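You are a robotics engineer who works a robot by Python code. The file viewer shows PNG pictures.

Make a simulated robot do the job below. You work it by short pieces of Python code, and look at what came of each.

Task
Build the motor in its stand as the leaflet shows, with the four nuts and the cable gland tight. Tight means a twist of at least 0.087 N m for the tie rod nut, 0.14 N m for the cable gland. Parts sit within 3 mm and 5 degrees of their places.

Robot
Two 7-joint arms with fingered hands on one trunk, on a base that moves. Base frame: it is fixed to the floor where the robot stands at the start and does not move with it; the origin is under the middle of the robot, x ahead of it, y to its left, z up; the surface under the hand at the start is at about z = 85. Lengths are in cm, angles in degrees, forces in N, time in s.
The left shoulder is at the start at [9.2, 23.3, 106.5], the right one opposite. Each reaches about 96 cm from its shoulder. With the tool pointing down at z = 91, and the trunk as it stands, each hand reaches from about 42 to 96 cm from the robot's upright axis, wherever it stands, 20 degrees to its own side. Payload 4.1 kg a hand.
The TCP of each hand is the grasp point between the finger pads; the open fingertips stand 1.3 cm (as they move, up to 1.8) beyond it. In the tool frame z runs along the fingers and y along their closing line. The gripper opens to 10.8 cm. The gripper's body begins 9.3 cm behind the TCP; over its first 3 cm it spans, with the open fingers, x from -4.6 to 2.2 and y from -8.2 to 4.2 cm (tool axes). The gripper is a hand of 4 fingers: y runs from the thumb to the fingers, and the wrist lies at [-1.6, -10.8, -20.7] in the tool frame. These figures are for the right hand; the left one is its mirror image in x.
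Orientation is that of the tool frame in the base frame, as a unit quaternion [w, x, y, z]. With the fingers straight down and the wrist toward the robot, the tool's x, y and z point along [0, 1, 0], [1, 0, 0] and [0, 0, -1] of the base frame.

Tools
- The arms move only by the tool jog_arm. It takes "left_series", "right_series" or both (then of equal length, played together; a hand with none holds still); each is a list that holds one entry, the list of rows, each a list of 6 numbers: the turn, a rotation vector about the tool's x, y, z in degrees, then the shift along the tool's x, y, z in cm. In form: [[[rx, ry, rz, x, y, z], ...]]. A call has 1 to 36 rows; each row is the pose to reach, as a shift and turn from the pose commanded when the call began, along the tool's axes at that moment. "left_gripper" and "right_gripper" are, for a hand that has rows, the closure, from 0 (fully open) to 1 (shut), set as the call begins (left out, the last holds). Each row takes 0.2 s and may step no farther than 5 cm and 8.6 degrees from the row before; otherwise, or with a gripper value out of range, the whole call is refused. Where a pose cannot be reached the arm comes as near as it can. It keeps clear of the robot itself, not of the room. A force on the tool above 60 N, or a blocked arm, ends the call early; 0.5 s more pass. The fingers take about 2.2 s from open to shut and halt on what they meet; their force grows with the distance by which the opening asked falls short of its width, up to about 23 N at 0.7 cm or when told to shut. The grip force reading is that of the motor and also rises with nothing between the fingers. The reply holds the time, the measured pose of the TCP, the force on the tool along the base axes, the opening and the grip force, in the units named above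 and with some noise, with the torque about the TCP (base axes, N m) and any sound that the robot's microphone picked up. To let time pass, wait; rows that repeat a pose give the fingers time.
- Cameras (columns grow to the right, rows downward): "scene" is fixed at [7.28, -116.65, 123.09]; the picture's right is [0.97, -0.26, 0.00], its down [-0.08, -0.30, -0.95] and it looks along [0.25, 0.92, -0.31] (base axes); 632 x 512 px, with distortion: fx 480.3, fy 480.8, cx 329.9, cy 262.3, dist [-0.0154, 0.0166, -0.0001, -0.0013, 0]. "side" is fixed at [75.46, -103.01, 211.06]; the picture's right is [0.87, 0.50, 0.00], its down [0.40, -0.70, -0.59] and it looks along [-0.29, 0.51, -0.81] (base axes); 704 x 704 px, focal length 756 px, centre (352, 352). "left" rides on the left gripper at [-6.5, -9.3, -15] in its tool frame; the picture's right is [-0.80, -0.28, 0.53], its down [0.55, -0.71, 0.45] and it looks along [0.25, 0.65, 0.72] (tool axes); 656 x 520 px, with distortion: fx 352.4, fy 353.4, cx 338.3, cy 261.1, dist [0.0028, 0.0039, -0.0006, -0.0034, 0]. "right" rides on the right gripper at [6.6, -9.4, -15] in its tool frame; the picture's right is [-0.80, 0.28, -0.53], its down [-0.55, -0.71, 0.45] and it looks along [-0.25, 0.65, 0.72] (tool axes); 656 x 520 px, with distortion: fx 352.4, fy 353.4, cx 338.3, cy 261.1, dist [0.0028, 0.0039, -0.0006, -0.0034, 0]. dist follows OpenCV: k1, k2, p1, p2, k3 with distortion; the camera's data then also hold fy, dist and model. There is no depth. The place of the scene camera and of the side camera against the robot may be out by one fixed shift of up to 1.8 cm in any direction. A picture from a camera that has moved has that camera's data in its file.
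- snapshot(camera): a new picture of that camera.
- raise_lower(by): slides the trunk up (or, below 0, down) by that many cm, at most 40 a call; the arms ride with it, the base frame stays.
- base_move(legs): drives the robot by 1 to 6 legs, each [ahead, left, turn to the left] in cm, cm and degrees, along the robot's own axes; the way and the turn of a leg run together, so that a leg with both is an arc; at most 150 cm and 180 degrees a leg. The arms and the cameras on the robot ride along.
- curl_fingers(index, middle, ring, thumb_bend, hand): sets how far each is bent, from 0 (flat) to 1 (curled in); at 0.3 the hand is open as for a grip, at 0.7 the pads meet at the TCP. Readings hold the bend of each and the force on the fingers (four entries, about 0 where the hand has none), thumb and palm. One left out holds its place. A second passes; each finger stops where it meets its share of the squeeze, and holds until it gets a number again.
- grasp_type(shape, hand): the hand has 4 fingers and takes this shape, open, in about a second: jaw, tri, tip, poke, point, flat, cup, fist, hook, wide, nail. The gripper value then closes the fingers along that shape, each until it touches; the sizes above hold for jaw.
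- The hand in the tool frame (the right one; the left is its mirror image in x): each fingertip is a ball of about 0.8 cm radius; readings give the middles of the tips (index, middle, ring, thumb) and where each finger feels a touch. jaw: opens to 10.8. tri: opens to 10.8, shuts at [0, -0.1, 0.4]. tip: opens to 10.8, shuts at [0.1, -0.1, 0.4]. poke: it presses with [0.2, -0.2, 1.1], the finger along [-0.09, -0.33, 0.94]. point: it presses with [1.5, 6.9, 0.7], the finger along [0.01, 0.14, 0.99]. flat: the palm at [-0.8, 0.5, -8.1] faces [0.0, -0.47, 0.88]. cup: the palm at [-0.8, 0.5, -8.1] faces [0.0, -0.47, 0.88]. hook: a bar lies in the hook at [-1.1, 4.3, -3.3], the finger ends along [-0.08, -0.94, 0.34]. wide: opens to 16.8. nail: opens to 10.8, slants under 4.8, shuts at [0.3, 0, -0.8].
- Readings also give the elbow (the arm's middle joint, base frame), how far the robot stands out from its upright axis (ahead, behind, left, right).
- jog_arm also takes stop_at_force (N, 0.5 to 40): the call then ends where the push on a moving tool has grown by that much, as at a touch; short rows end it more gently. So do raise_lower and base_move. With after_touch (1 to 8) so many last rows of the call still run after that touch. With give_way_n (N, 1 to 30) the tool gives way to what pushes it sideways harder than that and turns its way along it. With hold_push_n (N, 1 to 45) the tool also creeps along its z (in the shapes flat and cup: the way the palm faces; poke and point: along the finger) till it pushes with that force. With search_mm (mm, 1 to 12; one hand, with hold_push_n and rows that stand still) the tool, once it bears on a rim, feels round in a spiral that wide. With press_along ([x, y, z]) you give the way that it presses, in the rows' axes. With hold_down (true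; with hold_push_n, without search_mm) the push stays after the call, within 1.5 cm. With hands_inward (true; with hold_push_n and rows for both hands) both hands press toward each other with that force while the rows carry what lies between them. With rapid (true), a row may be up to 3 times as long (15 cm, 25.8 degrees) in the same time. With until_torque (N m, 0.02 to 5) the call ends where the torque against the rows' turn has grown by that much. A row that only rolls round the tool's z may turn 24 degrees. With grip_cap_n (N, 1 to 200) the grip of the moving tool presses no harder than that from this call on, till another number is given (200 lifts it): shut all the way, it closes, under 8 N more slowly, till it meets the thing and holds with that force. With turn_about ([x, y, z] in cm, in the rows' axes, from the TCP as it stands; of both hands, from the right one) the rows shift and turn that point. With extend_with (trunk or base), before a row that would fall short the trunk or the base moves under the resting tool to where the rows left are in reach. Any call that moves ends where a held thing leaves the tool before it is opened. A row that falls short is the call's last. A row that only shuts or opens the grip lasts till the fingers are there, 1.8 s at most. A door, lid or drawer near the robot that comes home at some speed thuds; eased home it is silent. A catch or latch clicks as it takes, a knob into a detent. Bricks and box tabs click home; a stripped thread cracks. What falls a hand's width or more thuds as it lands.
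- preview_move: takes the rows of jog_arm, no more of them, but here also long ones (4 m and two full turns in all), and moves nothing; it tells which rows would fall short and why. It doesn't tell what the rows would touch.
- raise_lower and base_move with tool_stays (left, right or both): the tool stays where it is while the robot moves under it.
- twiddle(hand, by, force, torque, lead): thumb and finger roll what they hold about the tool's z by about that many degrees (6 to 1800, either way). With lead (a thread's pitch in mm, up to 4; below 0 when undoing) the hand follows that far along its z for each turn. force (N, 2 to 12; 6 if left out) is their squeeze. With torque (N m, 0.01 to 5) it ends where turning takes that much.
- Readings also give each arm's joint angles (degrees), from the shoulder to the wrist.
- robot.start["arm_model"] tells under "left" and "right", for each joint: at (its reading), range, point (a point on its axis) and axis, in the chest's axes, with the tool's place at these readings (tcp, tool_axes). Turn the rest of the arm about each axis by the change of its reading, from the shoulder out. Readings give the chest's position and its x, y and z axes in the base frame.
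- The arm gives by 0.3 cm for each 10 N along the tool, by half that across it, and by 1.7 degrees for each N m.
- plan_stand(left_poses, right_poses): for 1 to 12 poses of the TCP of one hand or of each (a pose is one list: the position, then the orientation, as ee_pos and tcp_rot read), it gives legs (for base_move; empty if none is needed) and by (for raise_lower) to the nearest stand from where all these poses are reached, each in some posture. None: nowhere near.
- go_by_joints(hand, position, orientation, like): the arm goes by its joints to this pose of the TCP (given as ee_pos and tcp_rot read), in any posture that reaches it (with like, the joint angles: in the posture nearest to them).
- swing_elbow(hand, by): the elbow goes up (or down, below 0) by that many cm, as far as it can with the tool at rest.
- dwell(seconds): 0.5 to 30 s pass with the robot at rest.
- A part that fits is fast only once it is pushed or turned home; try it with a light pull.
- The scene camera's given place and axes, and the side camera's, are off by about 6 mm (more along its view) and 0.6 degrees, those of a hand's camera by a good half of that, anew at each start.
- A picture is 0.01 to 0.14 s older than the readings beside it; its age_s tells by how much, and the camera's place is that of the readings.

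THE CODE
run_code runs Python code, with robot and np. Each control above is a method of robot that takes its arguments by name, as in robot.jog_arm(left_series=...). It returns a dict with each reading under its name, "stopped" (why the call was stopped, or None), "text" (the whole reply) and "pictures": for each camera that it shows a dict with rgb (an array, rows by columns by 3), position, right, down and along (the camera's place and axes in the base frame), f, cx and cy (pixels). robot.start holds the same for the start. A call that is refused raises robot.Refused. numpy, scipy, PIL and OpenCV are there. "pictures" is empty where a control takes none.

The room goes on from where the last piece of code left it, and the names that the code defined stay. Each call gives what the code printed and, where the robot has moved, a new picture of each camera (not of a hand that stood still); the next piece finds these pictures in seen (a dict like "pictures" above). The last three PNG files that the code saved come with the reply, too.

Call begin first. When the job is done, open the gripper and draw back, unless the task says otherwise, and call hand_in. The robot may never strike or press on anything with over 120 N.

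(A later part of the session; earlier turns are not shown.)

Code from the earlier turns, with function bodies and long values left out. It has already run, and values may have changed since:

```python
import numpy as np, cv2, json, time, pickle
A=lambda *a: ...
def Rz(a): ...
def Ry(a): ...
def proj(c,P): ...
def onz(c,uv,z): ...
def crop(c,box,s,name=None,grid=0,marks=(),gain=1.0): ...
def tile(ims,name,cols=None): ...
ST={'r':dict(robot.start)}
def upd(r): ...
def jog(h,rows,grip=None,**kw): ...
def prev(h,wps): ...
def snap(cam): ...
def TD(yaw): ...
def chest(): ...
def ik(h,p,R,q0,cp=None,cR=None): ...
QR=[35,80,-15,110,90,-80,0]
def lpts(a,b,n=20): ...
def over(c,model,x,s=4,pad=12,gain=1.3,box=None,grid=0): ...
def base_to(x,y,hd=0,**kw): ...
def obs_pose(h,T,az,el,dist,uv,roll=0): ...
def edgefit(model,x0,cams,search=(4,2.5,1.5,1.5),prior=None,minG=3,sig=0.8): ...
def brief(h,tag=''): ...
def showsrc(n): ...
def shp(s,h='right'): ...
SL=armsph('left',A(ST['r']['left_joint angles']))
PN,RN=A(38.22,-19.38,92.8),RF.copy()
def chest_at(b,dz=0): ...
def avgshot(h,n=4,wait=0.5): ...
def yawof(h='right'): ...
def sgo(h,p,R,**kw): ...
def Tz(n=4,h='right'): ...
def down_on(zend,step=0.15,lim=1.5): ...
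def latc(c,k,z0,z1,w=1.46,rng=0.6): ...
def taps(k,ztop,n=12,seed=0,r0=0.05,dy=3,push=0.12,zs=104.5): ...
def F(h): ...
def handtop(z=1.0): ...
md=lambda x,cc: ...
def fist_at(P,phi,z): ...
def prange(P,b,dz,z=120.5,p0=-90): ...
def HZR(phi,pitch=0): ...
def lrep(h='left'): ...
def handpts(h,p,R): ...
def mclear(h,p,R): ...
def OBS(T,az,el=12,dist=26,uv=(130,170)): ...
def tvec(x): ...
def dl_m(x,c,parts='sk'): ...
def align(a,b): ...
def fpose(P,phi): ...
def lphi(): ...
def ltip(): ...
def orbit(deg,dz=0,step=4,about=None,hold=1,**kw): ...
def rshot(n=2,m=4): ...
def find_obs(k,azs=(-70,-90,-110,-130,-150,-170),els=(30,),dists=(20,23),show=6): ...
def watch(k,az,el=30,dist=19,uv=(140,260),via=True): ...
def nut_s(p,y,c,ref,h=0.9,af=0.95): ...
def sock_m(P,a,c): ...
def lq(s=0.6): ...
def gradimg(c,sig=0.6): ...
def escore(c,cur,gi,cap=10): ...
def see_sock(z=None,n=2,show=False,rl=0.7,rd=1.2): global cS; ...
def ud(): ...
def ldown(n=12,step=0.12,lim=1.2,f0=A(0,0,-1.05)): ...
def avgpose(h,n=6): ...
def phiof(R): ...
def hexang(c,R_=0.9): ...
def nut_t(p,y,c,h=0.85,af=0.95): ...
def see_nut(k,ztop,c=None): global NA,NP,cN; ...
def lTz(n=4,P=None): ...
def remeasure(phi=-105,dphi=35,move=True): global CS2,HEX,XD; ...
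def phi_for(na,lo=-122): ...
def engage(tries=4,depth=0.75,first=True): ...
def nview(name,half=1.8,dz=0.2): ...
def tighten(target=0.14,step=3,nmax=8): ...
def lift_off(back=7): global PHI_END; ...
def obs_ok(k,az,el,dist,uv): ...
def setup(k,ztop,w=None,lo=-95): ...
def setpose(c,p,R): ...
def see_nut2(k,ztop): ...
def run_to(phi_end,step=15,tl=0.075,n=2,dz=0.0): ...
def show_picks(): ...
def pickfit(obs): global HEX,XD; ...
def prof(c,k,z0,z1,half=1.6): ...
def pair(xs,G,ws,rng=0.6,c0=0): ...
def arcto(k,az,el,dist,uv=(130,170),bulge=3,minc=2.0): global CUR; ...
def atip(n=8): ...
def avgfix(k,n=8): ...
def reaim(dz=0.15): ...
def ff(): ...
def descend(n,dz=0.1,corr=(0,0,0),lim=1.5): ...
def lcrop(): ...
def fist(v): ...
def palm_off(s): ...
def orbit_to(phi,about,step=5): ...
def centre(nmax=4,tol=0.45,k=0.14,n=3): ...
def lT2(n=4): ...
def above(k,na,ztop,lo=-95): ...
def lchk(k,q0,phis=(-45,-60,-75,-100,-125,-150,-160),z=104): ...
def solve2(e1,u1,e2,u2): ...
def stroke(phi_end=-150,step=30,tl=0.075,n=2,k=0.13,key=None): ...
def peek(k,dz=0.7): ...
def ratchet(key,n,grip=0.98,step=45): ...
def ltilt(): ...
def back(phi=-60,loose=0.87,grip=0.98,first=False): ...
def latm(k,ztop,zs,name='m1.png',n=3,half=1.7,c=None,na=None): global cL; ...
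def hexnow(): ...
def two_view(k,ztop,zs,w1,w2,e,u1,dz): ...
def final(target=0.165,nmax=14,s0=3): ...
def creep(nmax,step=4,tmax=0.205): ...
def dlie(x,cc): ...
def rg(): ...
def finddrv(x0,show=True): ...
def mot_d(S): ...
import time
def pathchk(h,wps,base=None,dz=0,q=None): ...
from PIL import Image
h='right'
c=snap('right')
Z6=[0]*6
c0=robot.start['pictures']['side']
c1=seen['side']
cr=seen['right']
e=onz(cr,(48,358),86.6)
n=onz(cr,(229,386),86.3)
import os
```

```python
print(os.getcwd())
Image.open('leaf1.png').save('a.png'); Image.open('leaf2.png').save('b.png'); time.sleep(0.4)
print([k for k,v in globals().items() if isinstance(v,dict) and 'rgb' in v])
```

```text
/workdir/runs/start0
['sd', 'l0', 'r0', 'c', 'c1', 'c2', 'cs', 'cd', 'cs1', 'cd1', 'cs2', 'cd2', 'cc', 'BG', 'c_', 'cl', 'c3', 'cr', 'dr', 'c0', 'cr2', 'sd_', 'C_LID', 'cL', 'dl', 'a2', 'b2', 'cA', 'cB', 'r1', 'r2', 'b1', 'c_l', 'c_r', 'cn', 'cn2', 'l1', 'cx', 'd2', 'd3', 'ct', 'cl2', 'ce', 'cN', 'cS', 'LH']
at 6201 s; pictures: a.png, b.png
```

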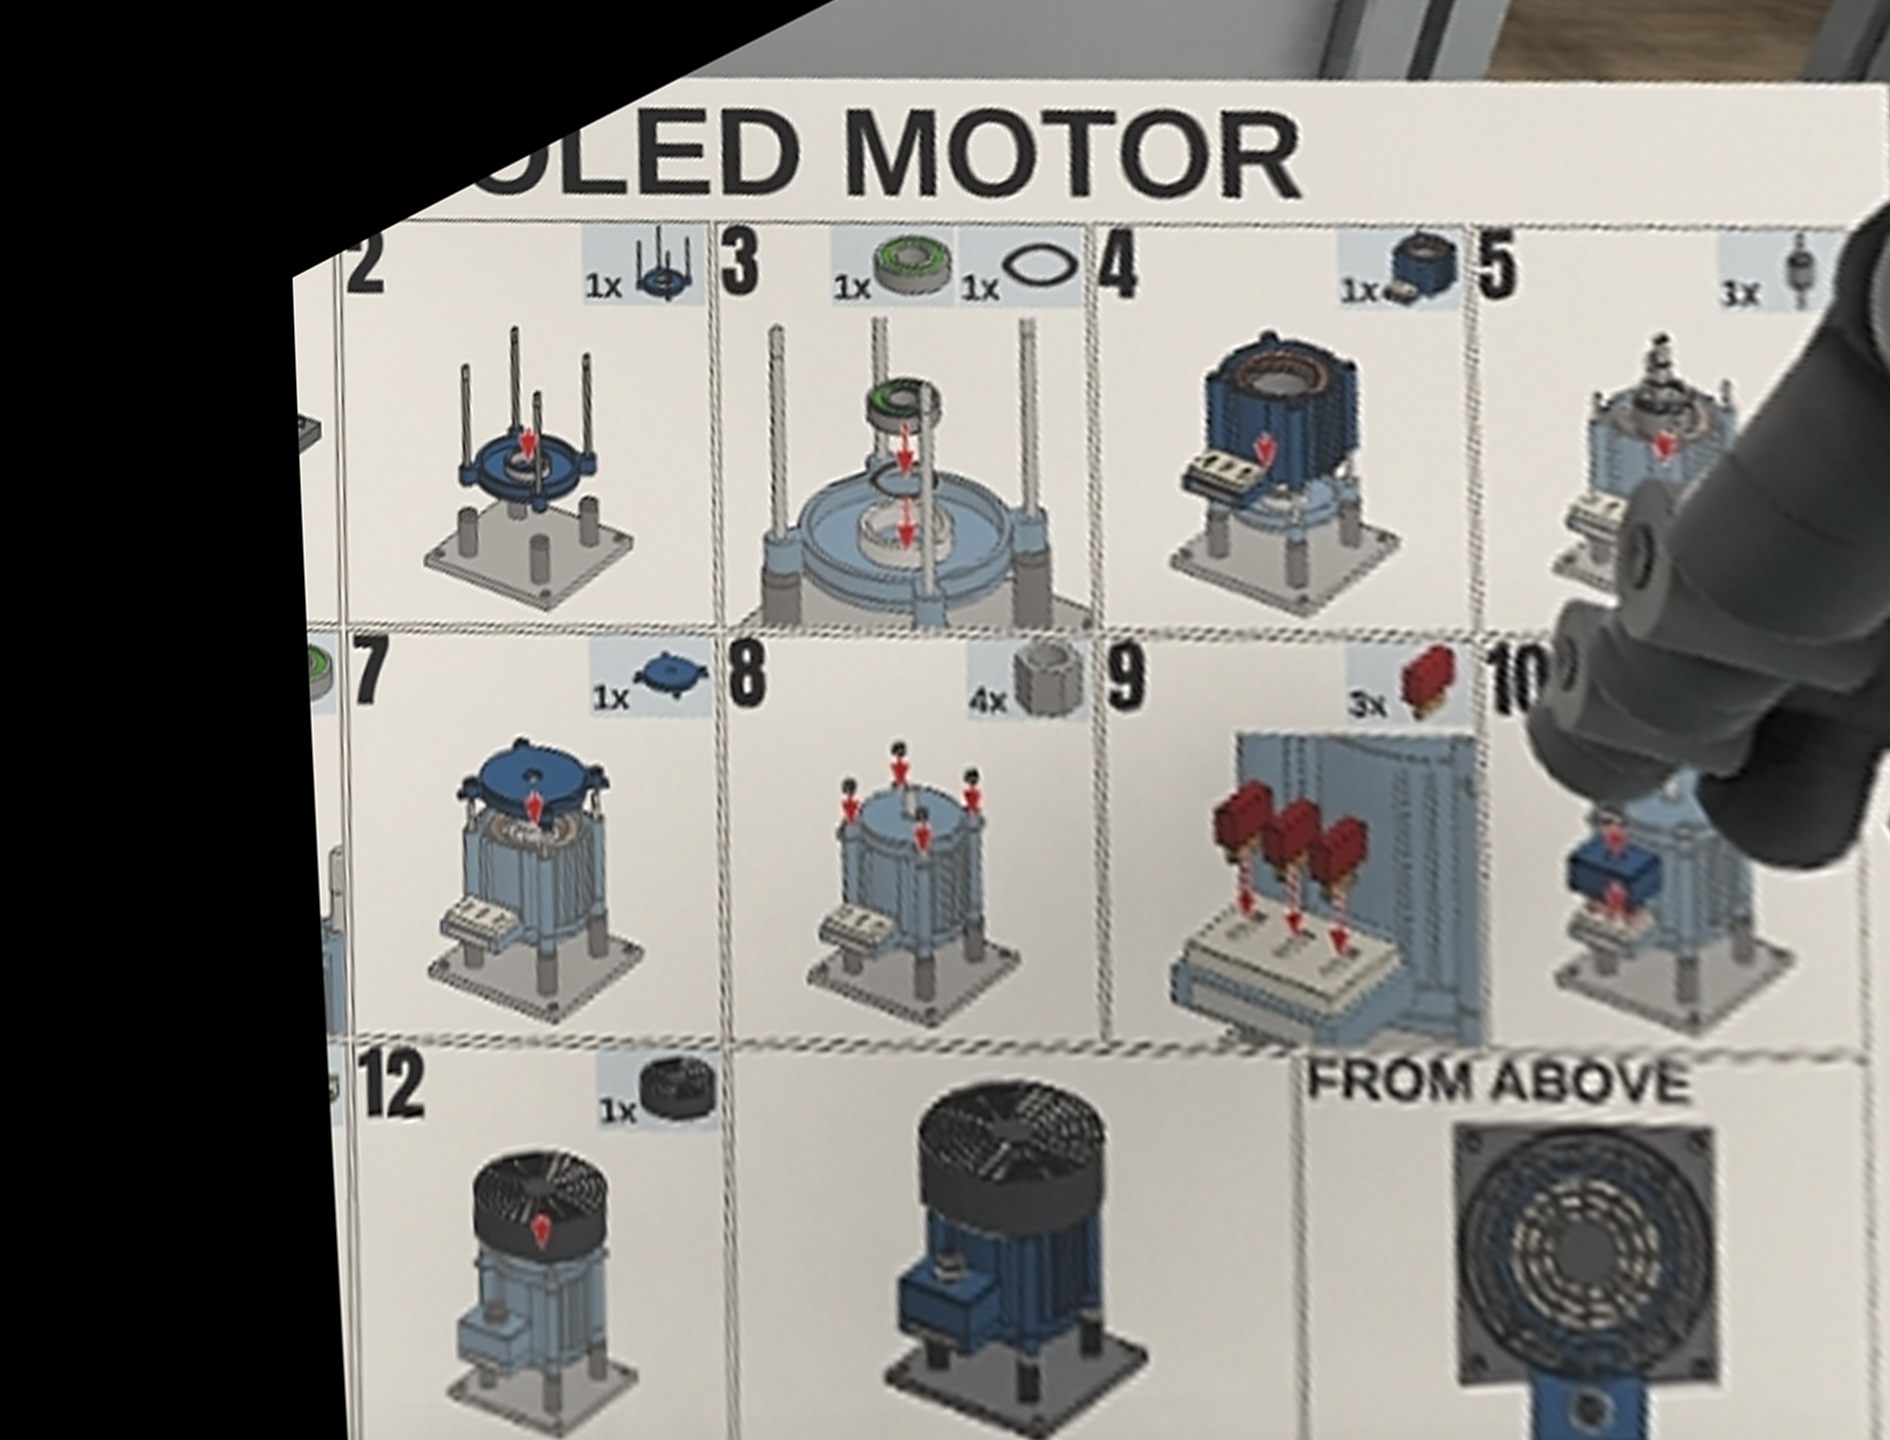

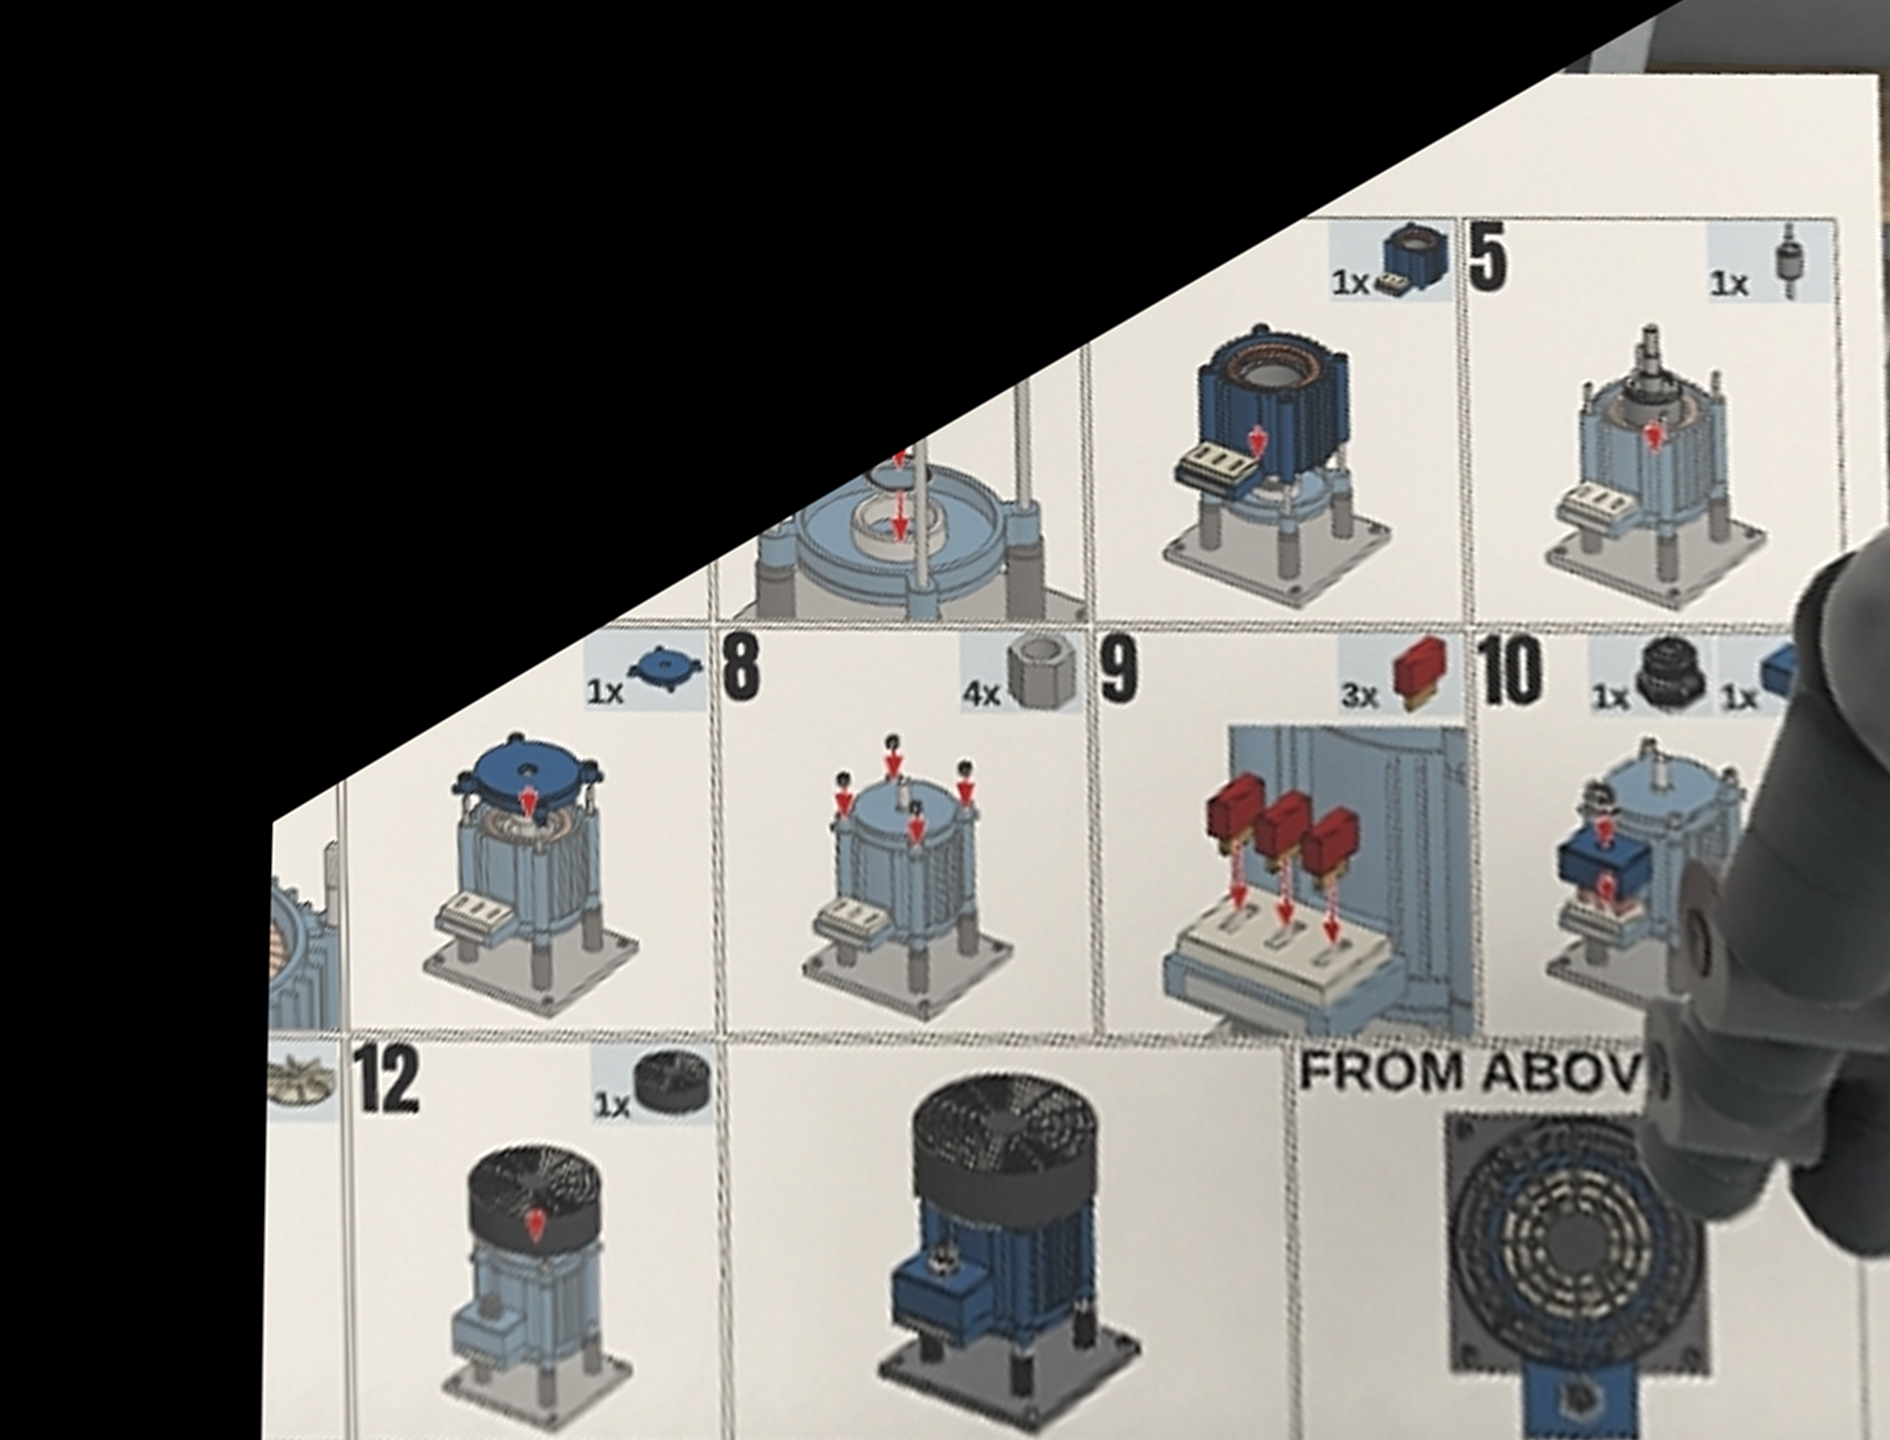

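```python
h='right'
sgo(h,(48,28,114),TD(50),step=2.5,astep=5)
base_to(-26,-32,0)
brief('right'); brief('left'); print(chest()[0],ST['r']['right_joint angles'])
SL=[PN+RN@A(8.99,k*1.9,2.91) for k in (-1,0,1)]; print(np.round(SL,2))
for dz in (0,-5):
  cp,cR=chest_at(ST['r']['robot x, y, heading'],dz)
  for th in (0,-25):
    for P in [(23.7,-52.6,88),(22.4,-59.5,88),SL[1]+A(0,0,1.5)]:
        R=TD(78.6)@Ry(th); q,e=ik(h,A(P),R,A(QR),cp,cR); q2,e2=ik(h,A(P),R,A([76,46,-121,80,-9,25,71]),cp,cR); print(dz,th,np.round(P,1),q.round(),round(e,1),q2.round(),round(e2,1),mclear(h,P,R))
```

```text
right hand would fall short: row 1, 2 (row 1: the arm would meet the robot's body; short by 8.1 cm and 4.0 degrees; another posture of the arm reaches the last pose; with extend_with the robot looks for a place from which the rows are in reach)
right fingertips at the last pose, as now bent (base fr
Traceback (most recent call last):
  File "code680", line 2, in <module>
    sgo(h,(48,28,114),TD(50),step=2.5,astep=5)
    ~~~^^^^^^^^^^^^^^^^^^^^^^^^^^^^^^^^^^^^^^^
  File "code493", line 3, in sgo
    if 'every row is in reach' not in t: print(t[:300]); raise Short('preview')
                                                         ^^^^^^^^^^^^^^^^^^^^^^
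Short: preview
at 6201 s; pictures: scene, side
```

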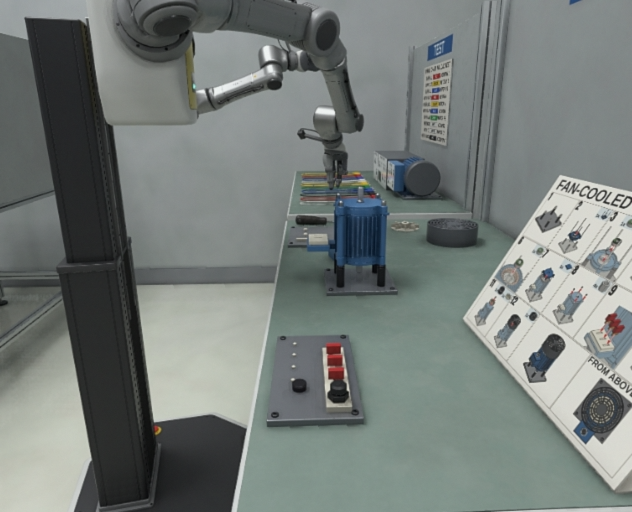

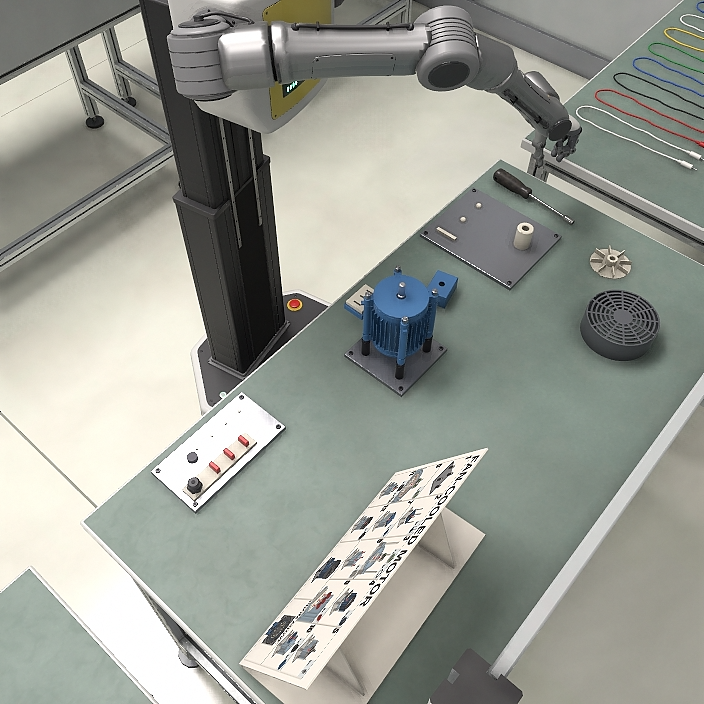

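```python
FAN=A(67.5,27,86); COWL=A(76,9,89.5); LID=A(38.6,-1,89.1)
sgo(h,(54,26,100),TD(45),step=2.5,astep=5)
shp('nail'); jog(h,[Z6]*2,grip=0.8)
FV=[]
for az,el,dist in ((190,55,22),(230,35,22)):
    p,R=obs_pose(h,FAN,az,el,dist,(170,200)); print(p.round(1),yawof(R) if callable(yawof) else '')
    t=prev(h,[(p,R)]); print(t[:120])
    print(handpts(h,p,R)[:,2].min())
```

```text
[r] t=6203 p=[ 53.98  26.02 100.07] yaw=45.1 tilt=0.5 F=[-0.5 -0.4  0.3] T=[0.01 0.01 0.  ] w=3.02 g=0.1 ff=[0.0, 0.0, 0.0, 0.0, 0.0, 0.0]  
Traceback (most recent call last):
  File "code681", line 6, in <module>
    p,R=obs_pose(h,FAN,az,el,dist,(170,200)); print(p.round(1),yawof(R) if callable(yawof) else '')
                                                               ~~~~~^^^
  File "code439", line 12, in yawof
    R=pose(h)[1]; return np.degrees(np.arctan2(R[1,1],R[0,1]))
      ~~~~^^^
numpy._core._exceptions._UFuncNoLoopError: ufunc 'add' did not contain a loop with signature matching types (dtype('float64'), dtype('<U7')) -> None
at 6206 s; pictures: scene, right, side
```

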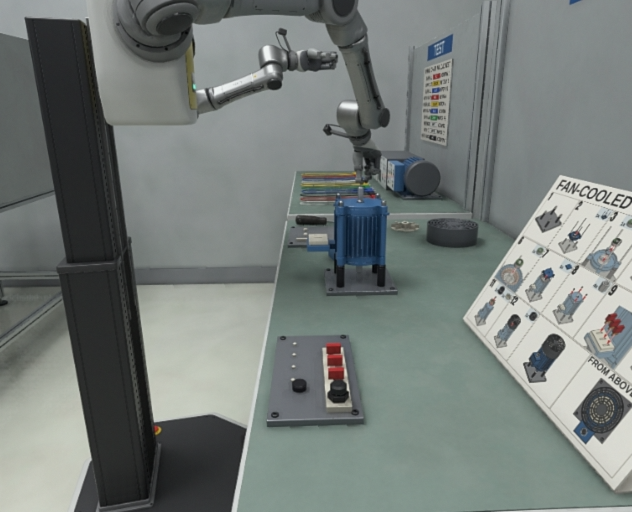

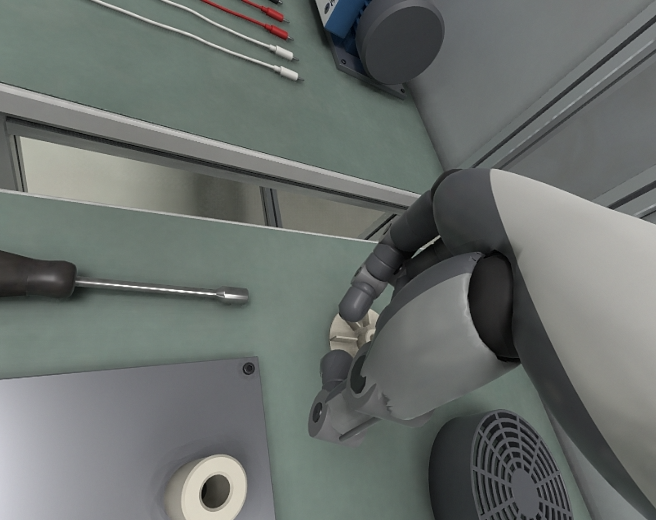

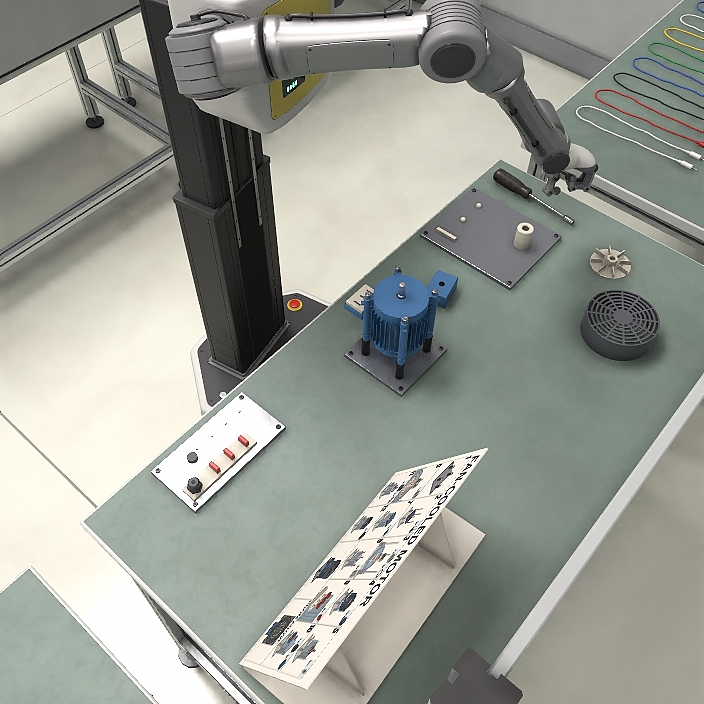

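```python
sgo(h,(64,18,96),TD(15),step=2.5,astep=6); FV=[avgshot(h,3)]
sgo(h,(66,2,98),TD(10),step=2.5,astep=6); FV.append(avgshot(h,3))
sgo(h,(58,-4,114),TD(30),step=2.5,astep=6)
base_to(-26,-32,0)
brief('right'); brief('left'); print(chest()[0],ST['r']['right_joint angles'])
SL=[PN+RN@A(8.99,k*1.9,2.91) for k in (-1,0,1)]; print(np.round(SL,2))
for dz in (0,-5):
  cp,cR=chest_at(ST['r']['robot x, y, heading'],dz)
  for th in (0,-25):
    for P in [(23.7,-52.6,88),(22.4,-59.5,88),SL[1]+A(0,0,1.5)]:
        R=TD(78.6)@Ry(th); q,e=ik(h,A(P),R,A(QR),cp,cR); q2,e2=ik(h,A(P),R,A([76,46,-121,80,-9,25,71]),cp,cR); print(dz,th,np.round(P,1),q.round(),round(e,1),q2.round(),round(e2,1),mclear(h,P,R))
tile([Image.fromarray(c['rgb']) for c in FV],'a.png'); time.sleep(0.3)
```

```text
[r] t=6209 p=[63.96 17.86 95.95] yaw=15.0 tilt=0.3 F=[0.  0.1 1.2] T=[-0.01 -0.01 -0.02] w=2.27 g=0.0 ff=[0.0, 0.0, 0.0, 0.0, 0.1, 0.1]  
[r] t=6212 p=[66.01  2.08 98.05] yaw=9.7 tilt=0.3 F=[-0.1  0.2 -0.4] T=[ 0.    0.   -0.03] w=2.27 g=0.0 ff=[0.0, 0.0, 0.1, 0.1, 0.0, 0.0]  
[r] t=6214 p=[ 58.03  -4.02 113.94] yaw=29.8 tilt=0.3 F=[0.1 0.  0. ] T=[ 0.01 -0.01  0.02] w=2.27 g=0.0 ff=[0.0, 0.0, 0.0, 0.0, 0.0, 0.1]  
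base [-26.34, -32.37, 0.3] None 
[r] t=6217 p=[ 39.45 -38.1  114.02] yaw=30.4 tilt=0.2 F=[-0.4 -0.6  0.5] T=[ 0.   -0.02 -0.01] w=2.27 g=0.1 ff=[0.0, 0.1, 0.0, 0.0, 0.0, 0.1]  
[l] t=6217 p=[ 34.76  19.24 139.38] yaw=55.6 tilt=89.8 F=[ 0.2 -1.1 -0.3] T=[ 0.02 -0.02  0.03] w=2.12 g=0.1 ff=[0.0, 0.0, 0.0, 0.1, 0.0, 0.0]  
[-25.65 -32.28 138.08] [89.9, 52.6, -99.6, 114.4, 49.9, -44.8, 71.8]
[[ 29.78 -15.74  95.71]
 [ 29.41 -17.6   95.71]
 [ 29.03 -19.47  95.71]]
0 0 [ 23.7 -52.6  88. ] [ 19.  48. -42. 111.  69. -58. -37.] 0 [  64.   60. -118.   98.  -13.    9.   69.] 0 (22.9, 86.7, 108.7)
0 0 [ 22.4 -59.5  88. ] [ 14.  54. -35. 110.  77. -58. -46.] 0 [  60.   67. -115.   97.  -13.   15.   63.] 0 (29.9, 86.7, 108.7)
0 0 [ 29.4 -17.6  97.2] [ 50.  15. -62.  94.  52. -61.  -2.] 0 [  93.   18. -126.   85.    2.    0.   99.] 0 (0.0, 95.9, 117.9)
0 -25 [ 23.7 -52.6  88. ] [  7.  48. -44. 119.  34. -43. -33.] 0 [  50.   64. -106.  107.  -31.  -17.   62.] 0 (23.2, 85.8, 107.4)
0 -25 [ 22.4 -59.5  88. ] [  1.  55. -38. 119.  45. -39. -43.] 0 [ 37.  71. -92. 106. -34.  -7.  57.] 0 (30.1, 85.8, 107.4)
0 -25 [ 29.4 -17.6  97.2] [ 45.  15. -71. 101.  18. -62.   5.] 0 [  95.   14. -129.   98.    1.  -33.   89.] 0 (0.0, 95.0, 116.6)
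-5 0 [ 23.7 -52.6  88. ] [ 20.  52. -39. 117.  71. -61. -32.] 0 [  72.   64. -122.  104.  -14.    9.   73.] 0 (22.9, 86.7, 108.7)
-5 0 [ 22.4 -59.5  88. ] [ 14.  57. -32. 116.  79. -61. -41.] 0 [  68.   71. -120.  102.  -14.   15.   67.] 0 (29.9, 86.7, 108.7)
-5 0 [ 29.4 -17.6  97.2] [ 53.  17. -60.  99.  55. -65.   2.] 0 [ 100.   20. -127.   90.    3.    2.  103.] 0 (0.0, 95.9, 117.9)
-5 -25 [ 23.7 -52.6  88. ] [  9.  51. -42. 126.  36. -48. -29.] 0 [  60.   67. -114.  114.  -30.  -19.   65.] 0 (23.2, 85.8, 107.4)
-5 -25 [ 22.4 -59.5  88. ] [  2.  58. -34. 126.  47. -43. -39.] 0 [  47.   77. -100.  112.  -33.   -9.   61.] 0 (30.1, 85.8, 107.4)
-5 -25 [ 29.4 -17.6  97.2] [ 50.  16. -70. 107.  22. -67.   8.] 0 [ 103.   16. -130.  103.    3.  -32.   93.] 0 (0.0, 95.0, 116.6)
at 6217 s; pictures: scene, right, left, side, a.png
```

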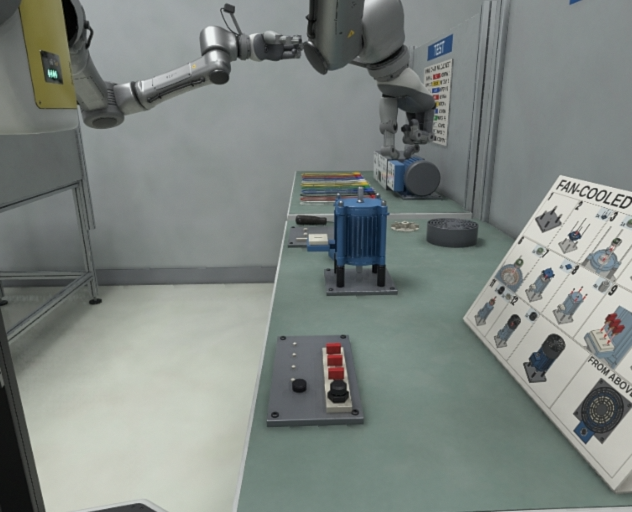

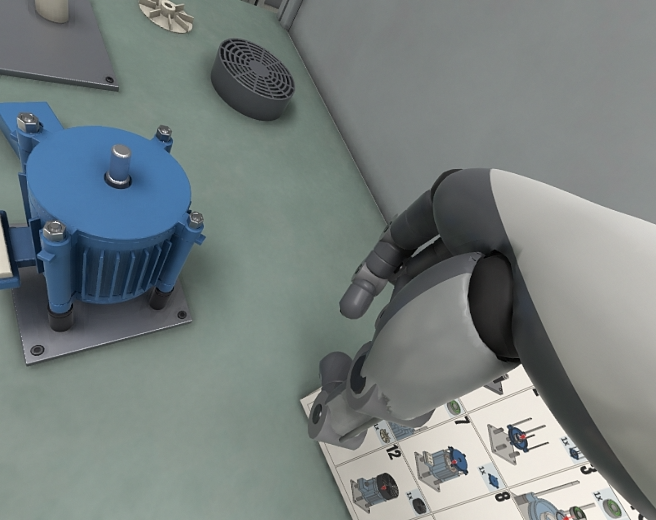

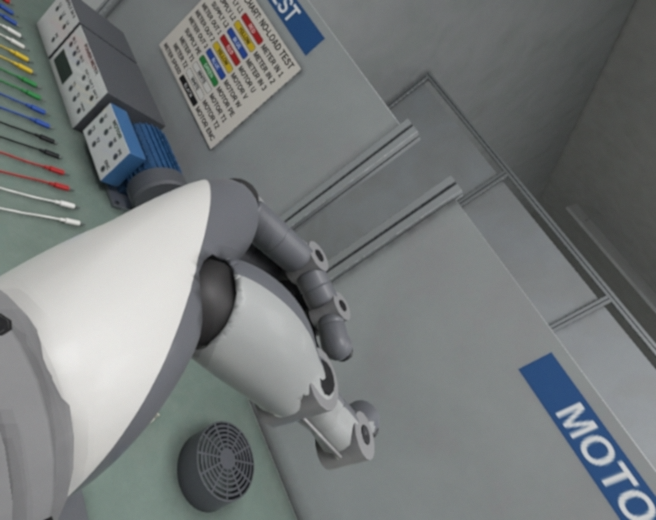

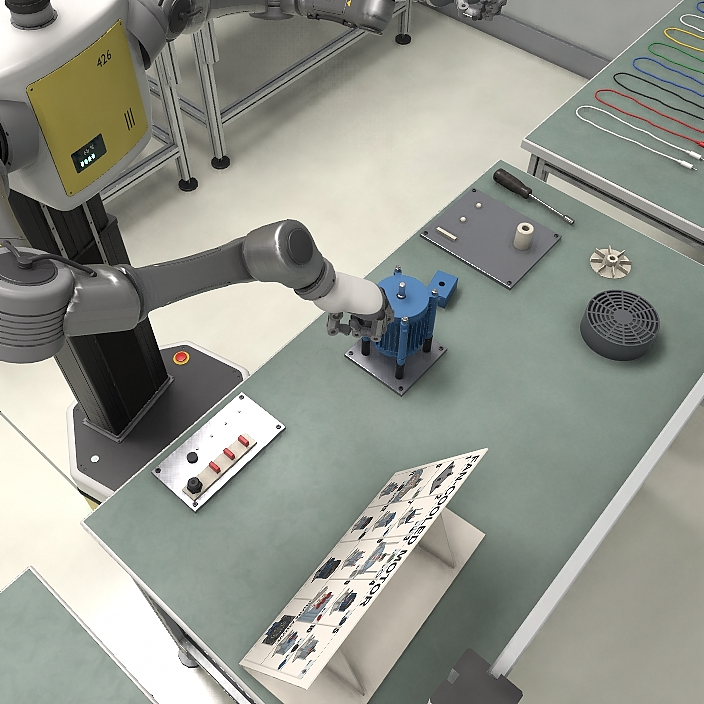

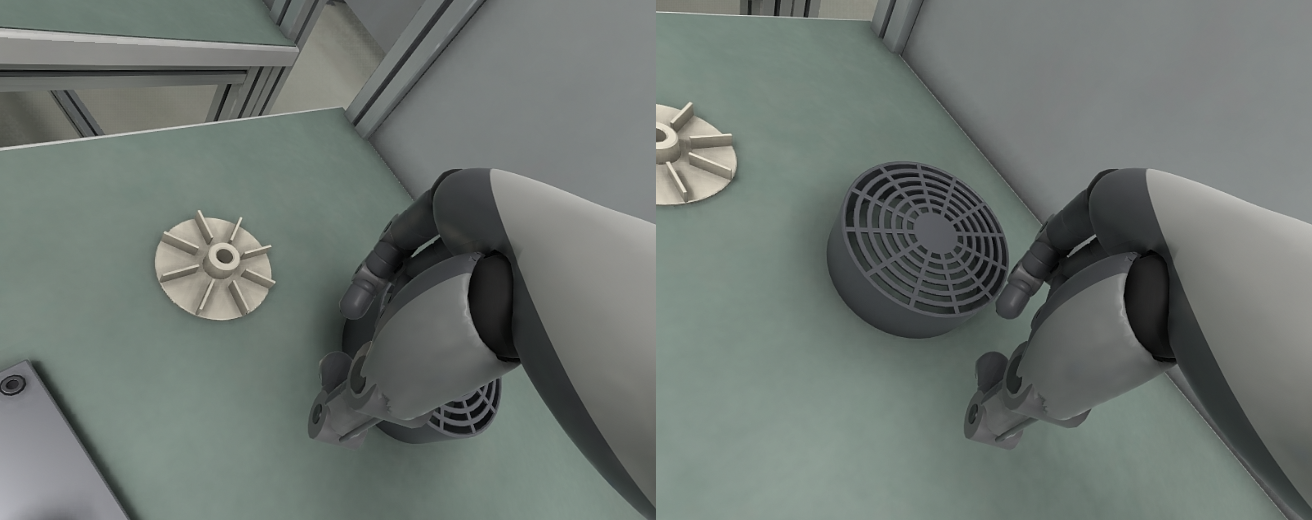

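```python
RL=TD(78.6)@Ry(-25)
sgo(h,(30,-50,106),TD(60),step=2.5,astep=6)
LV=[]
L1=A(23.4,-54.5,87.8)
for az,el,dist,uv in ((260,50,19,(190,250)),(260,30,21,(190,270)),(200,35,20,(190,270))):
    p,R=obs_pose(h,L1,az,el,dist,uv); print(p.round(1),handpts(h,p,R)[:,2].min().round(1),np.degrees(np.arctan2(R[1,1],R[0,1])).round(), prev(h,[(p,R)])[:60])
```

```text
[r] t=6220 p=[ 30.28 -49.96 106.  ] yaw=60.3 tilt=0.2 F=[-0.9 -1.2  0.2] T=[-0.02  0.02  0.  ] w=2.27 g=0.0 ff=[0.1, 0.0, 0.0, 0.0, 0.0, 0.0]  
[ 31.  -58.3  89.2] 87.4 71.0 every row is in reach
right fingertips at the last pose, as 
[ 30.4 -59.4  90.4] 87.7 75.0 every row is in reach
right fingertips at the last pose, as 
[ 23.7 -62.7  90. ] 87.5 15.0 every row is in reach
right fingertips at the last pose, as
at 6220 s; pictures: scene, right, side
```

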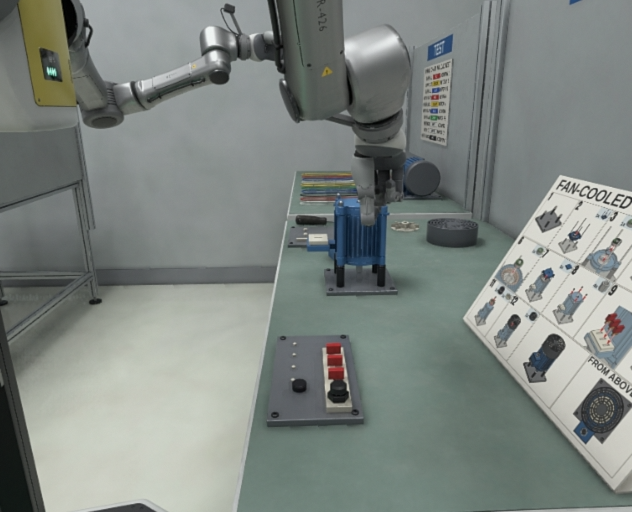

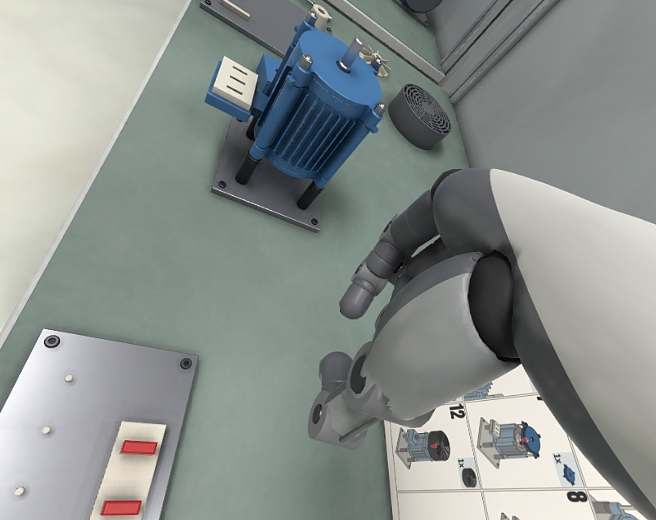

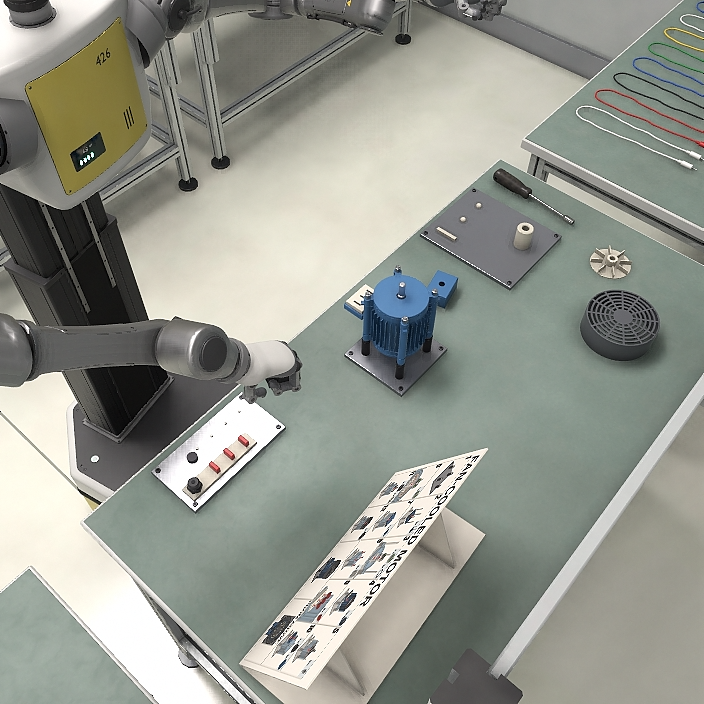

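```python
L1=A(23,-57,87.8)
for az,el,dist,uv in ((260,55,21,(190,250)),(260,30,21,(190,270)),(190,35,21,(190,270))):
    p,R=obs_pose(h,L1,az,el,dist,uv); p[2]+=max(0,90.5-handpts(h,p,R)[:,2].min())
    sgo(h,p,R,step=2,astep=6,quiet=True); LV.append(avgshot(h,3))
ims=[]
for c in LV:
    u=proj(c,L1); ims.append(crop(c,(u[0]-100,u[1]-130,u[0]+100,u[1]+130),3.2,grid=20,gain=1.2))
tile(ims,'a.png'); time.sleep(0.3)
```

```text
at 6228 s; pictures: scene, right, side, a.png
```

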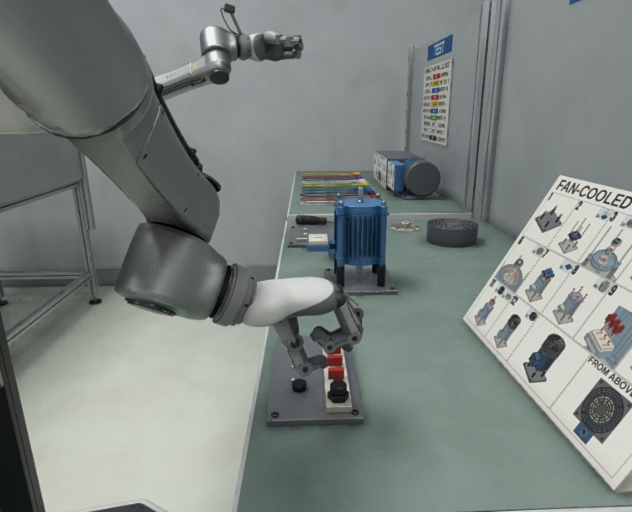

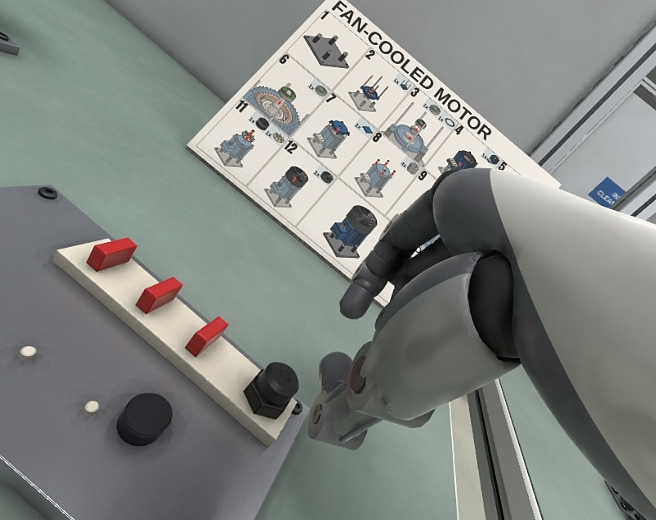

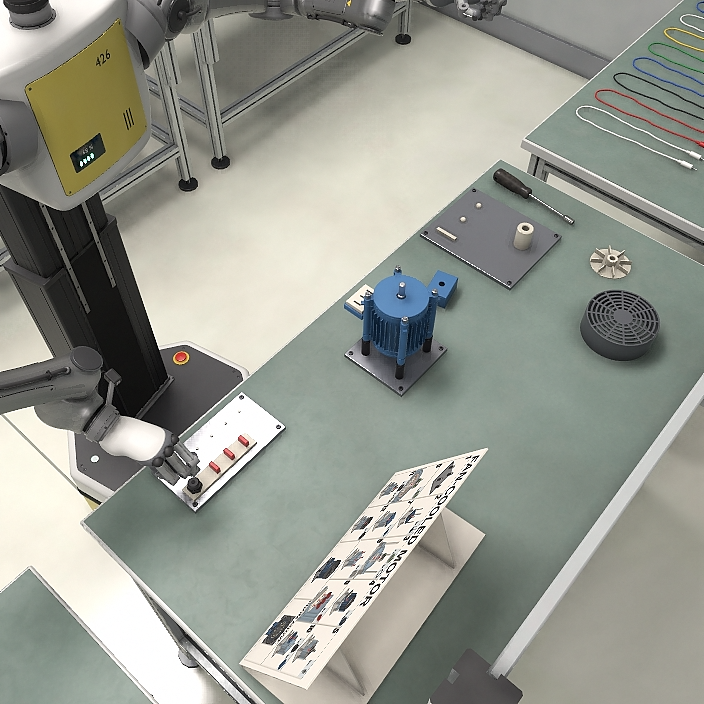

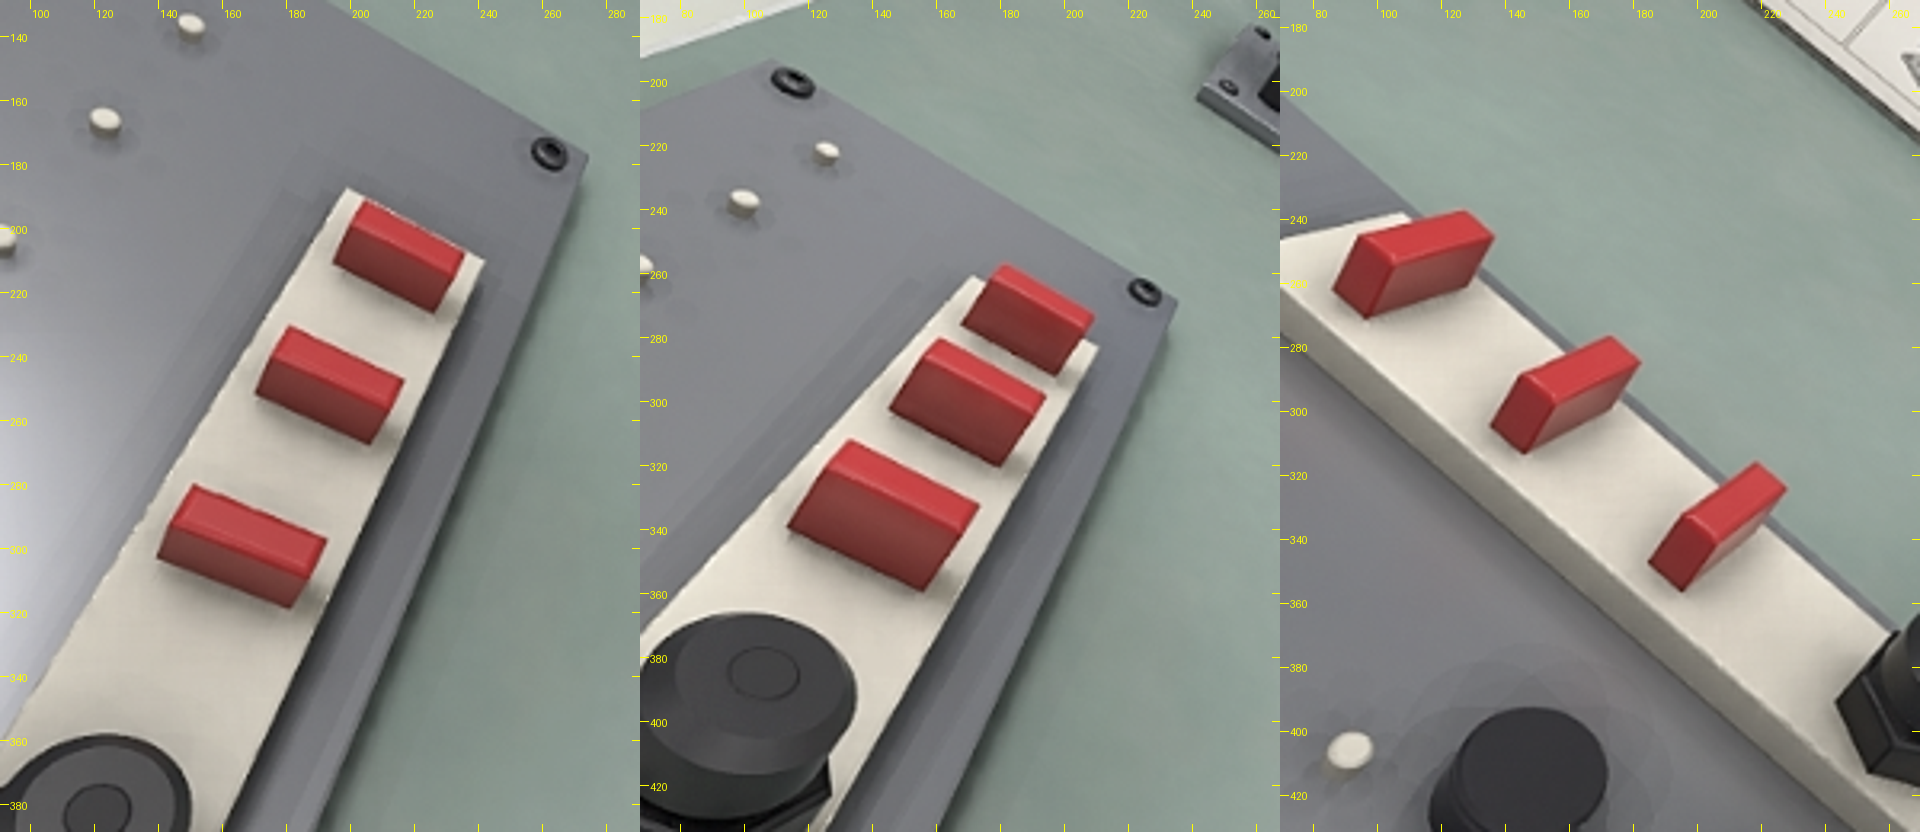

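```python
def box_m(p,R,lo,hi,c,n=8,allv=False):
    """outline edges (or all visible edges) of a box"""
    lo=A(lo); hi=A(hi); v=R.T@(c['position']-p); out=[]
    for ax in range(3):
        i,j=[k for k in range(3) if k!=ax]
        for si in (0,1):
            for sj in (0,1):
                vi=(v[i]>hi[i]) if si else (v[i]<lo[i]); vj=(v[j]>hi[j]) if sj else (v[j]<lo[j])
                a=lo.copy(); a[i]=hi[i] if si else lo[i]; a[j]=hi[j] if sj else lo[j]; b=a.copy(); b[ax]=hi[ax]
                out.append((p+R@a,p+R@b,vi,vj))
    return out
def box_e(p,R,lo,hi,c,n=8,allv=False,ref=None):
    E=box_m(p,R,lo,hi,c); F_=E if ref is None else box_m(*ref,c)
    return [lpts(a,b,n) for (a,b,_,_),(_,_,vi,vj) in zip(E,F_) if (vi!=vj) or (allv and vi and vj)]
RB=Rz(-11.39)
x0=A(23.7,-52.6,88.3,3.5,1.12,0.35,1.2)
def lk_m(x,c):
    o=[]
    for k in range(3):
        o+=box_e(A(x[0],x[1],x[2])+RB@A(0,-k*x[3],0),RB,(-x[4],-x[5],-x[6]),(x[4],x[5],0),c,ref=(A(*x0[:3])+RB@A(0,-k*x0[3],0),RB,(-x0[4],-x0[5],-x0[6]),(x0[4],x0[5],0)))
    return o
x,inf=edgefit(lk_m,x0,LV,search=(8,5,3,2,1.5)); print(x.round(3),inf)
for c in LV:
    y,inf=edgefit(lambda y,c:lk_m(np.r_[y,x[3:]],c),x[:3],[c],search=(3,2,1.5)); print(y.round(3),inf)
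tile([over(c,lk_m,x,4) for c in LV],'a.png'); time.sleep(0.3); XL=x
```

```text
[ 23.82 -52.74  88.37   3.6    1.09   0.39   1.28] used 373/432 med 0.16px in 0.75
[ 23.76 -52.67  88.24] used 144/144 med 0.07px in 1.00
[ 23.81 -52.82  88.36] used 144/144 med 0.11px in 0.97
[ 23.8  -52.75  88.41] used 144/144 med 0.11px in 0.99
at 6228 s; pictures: a.png
```

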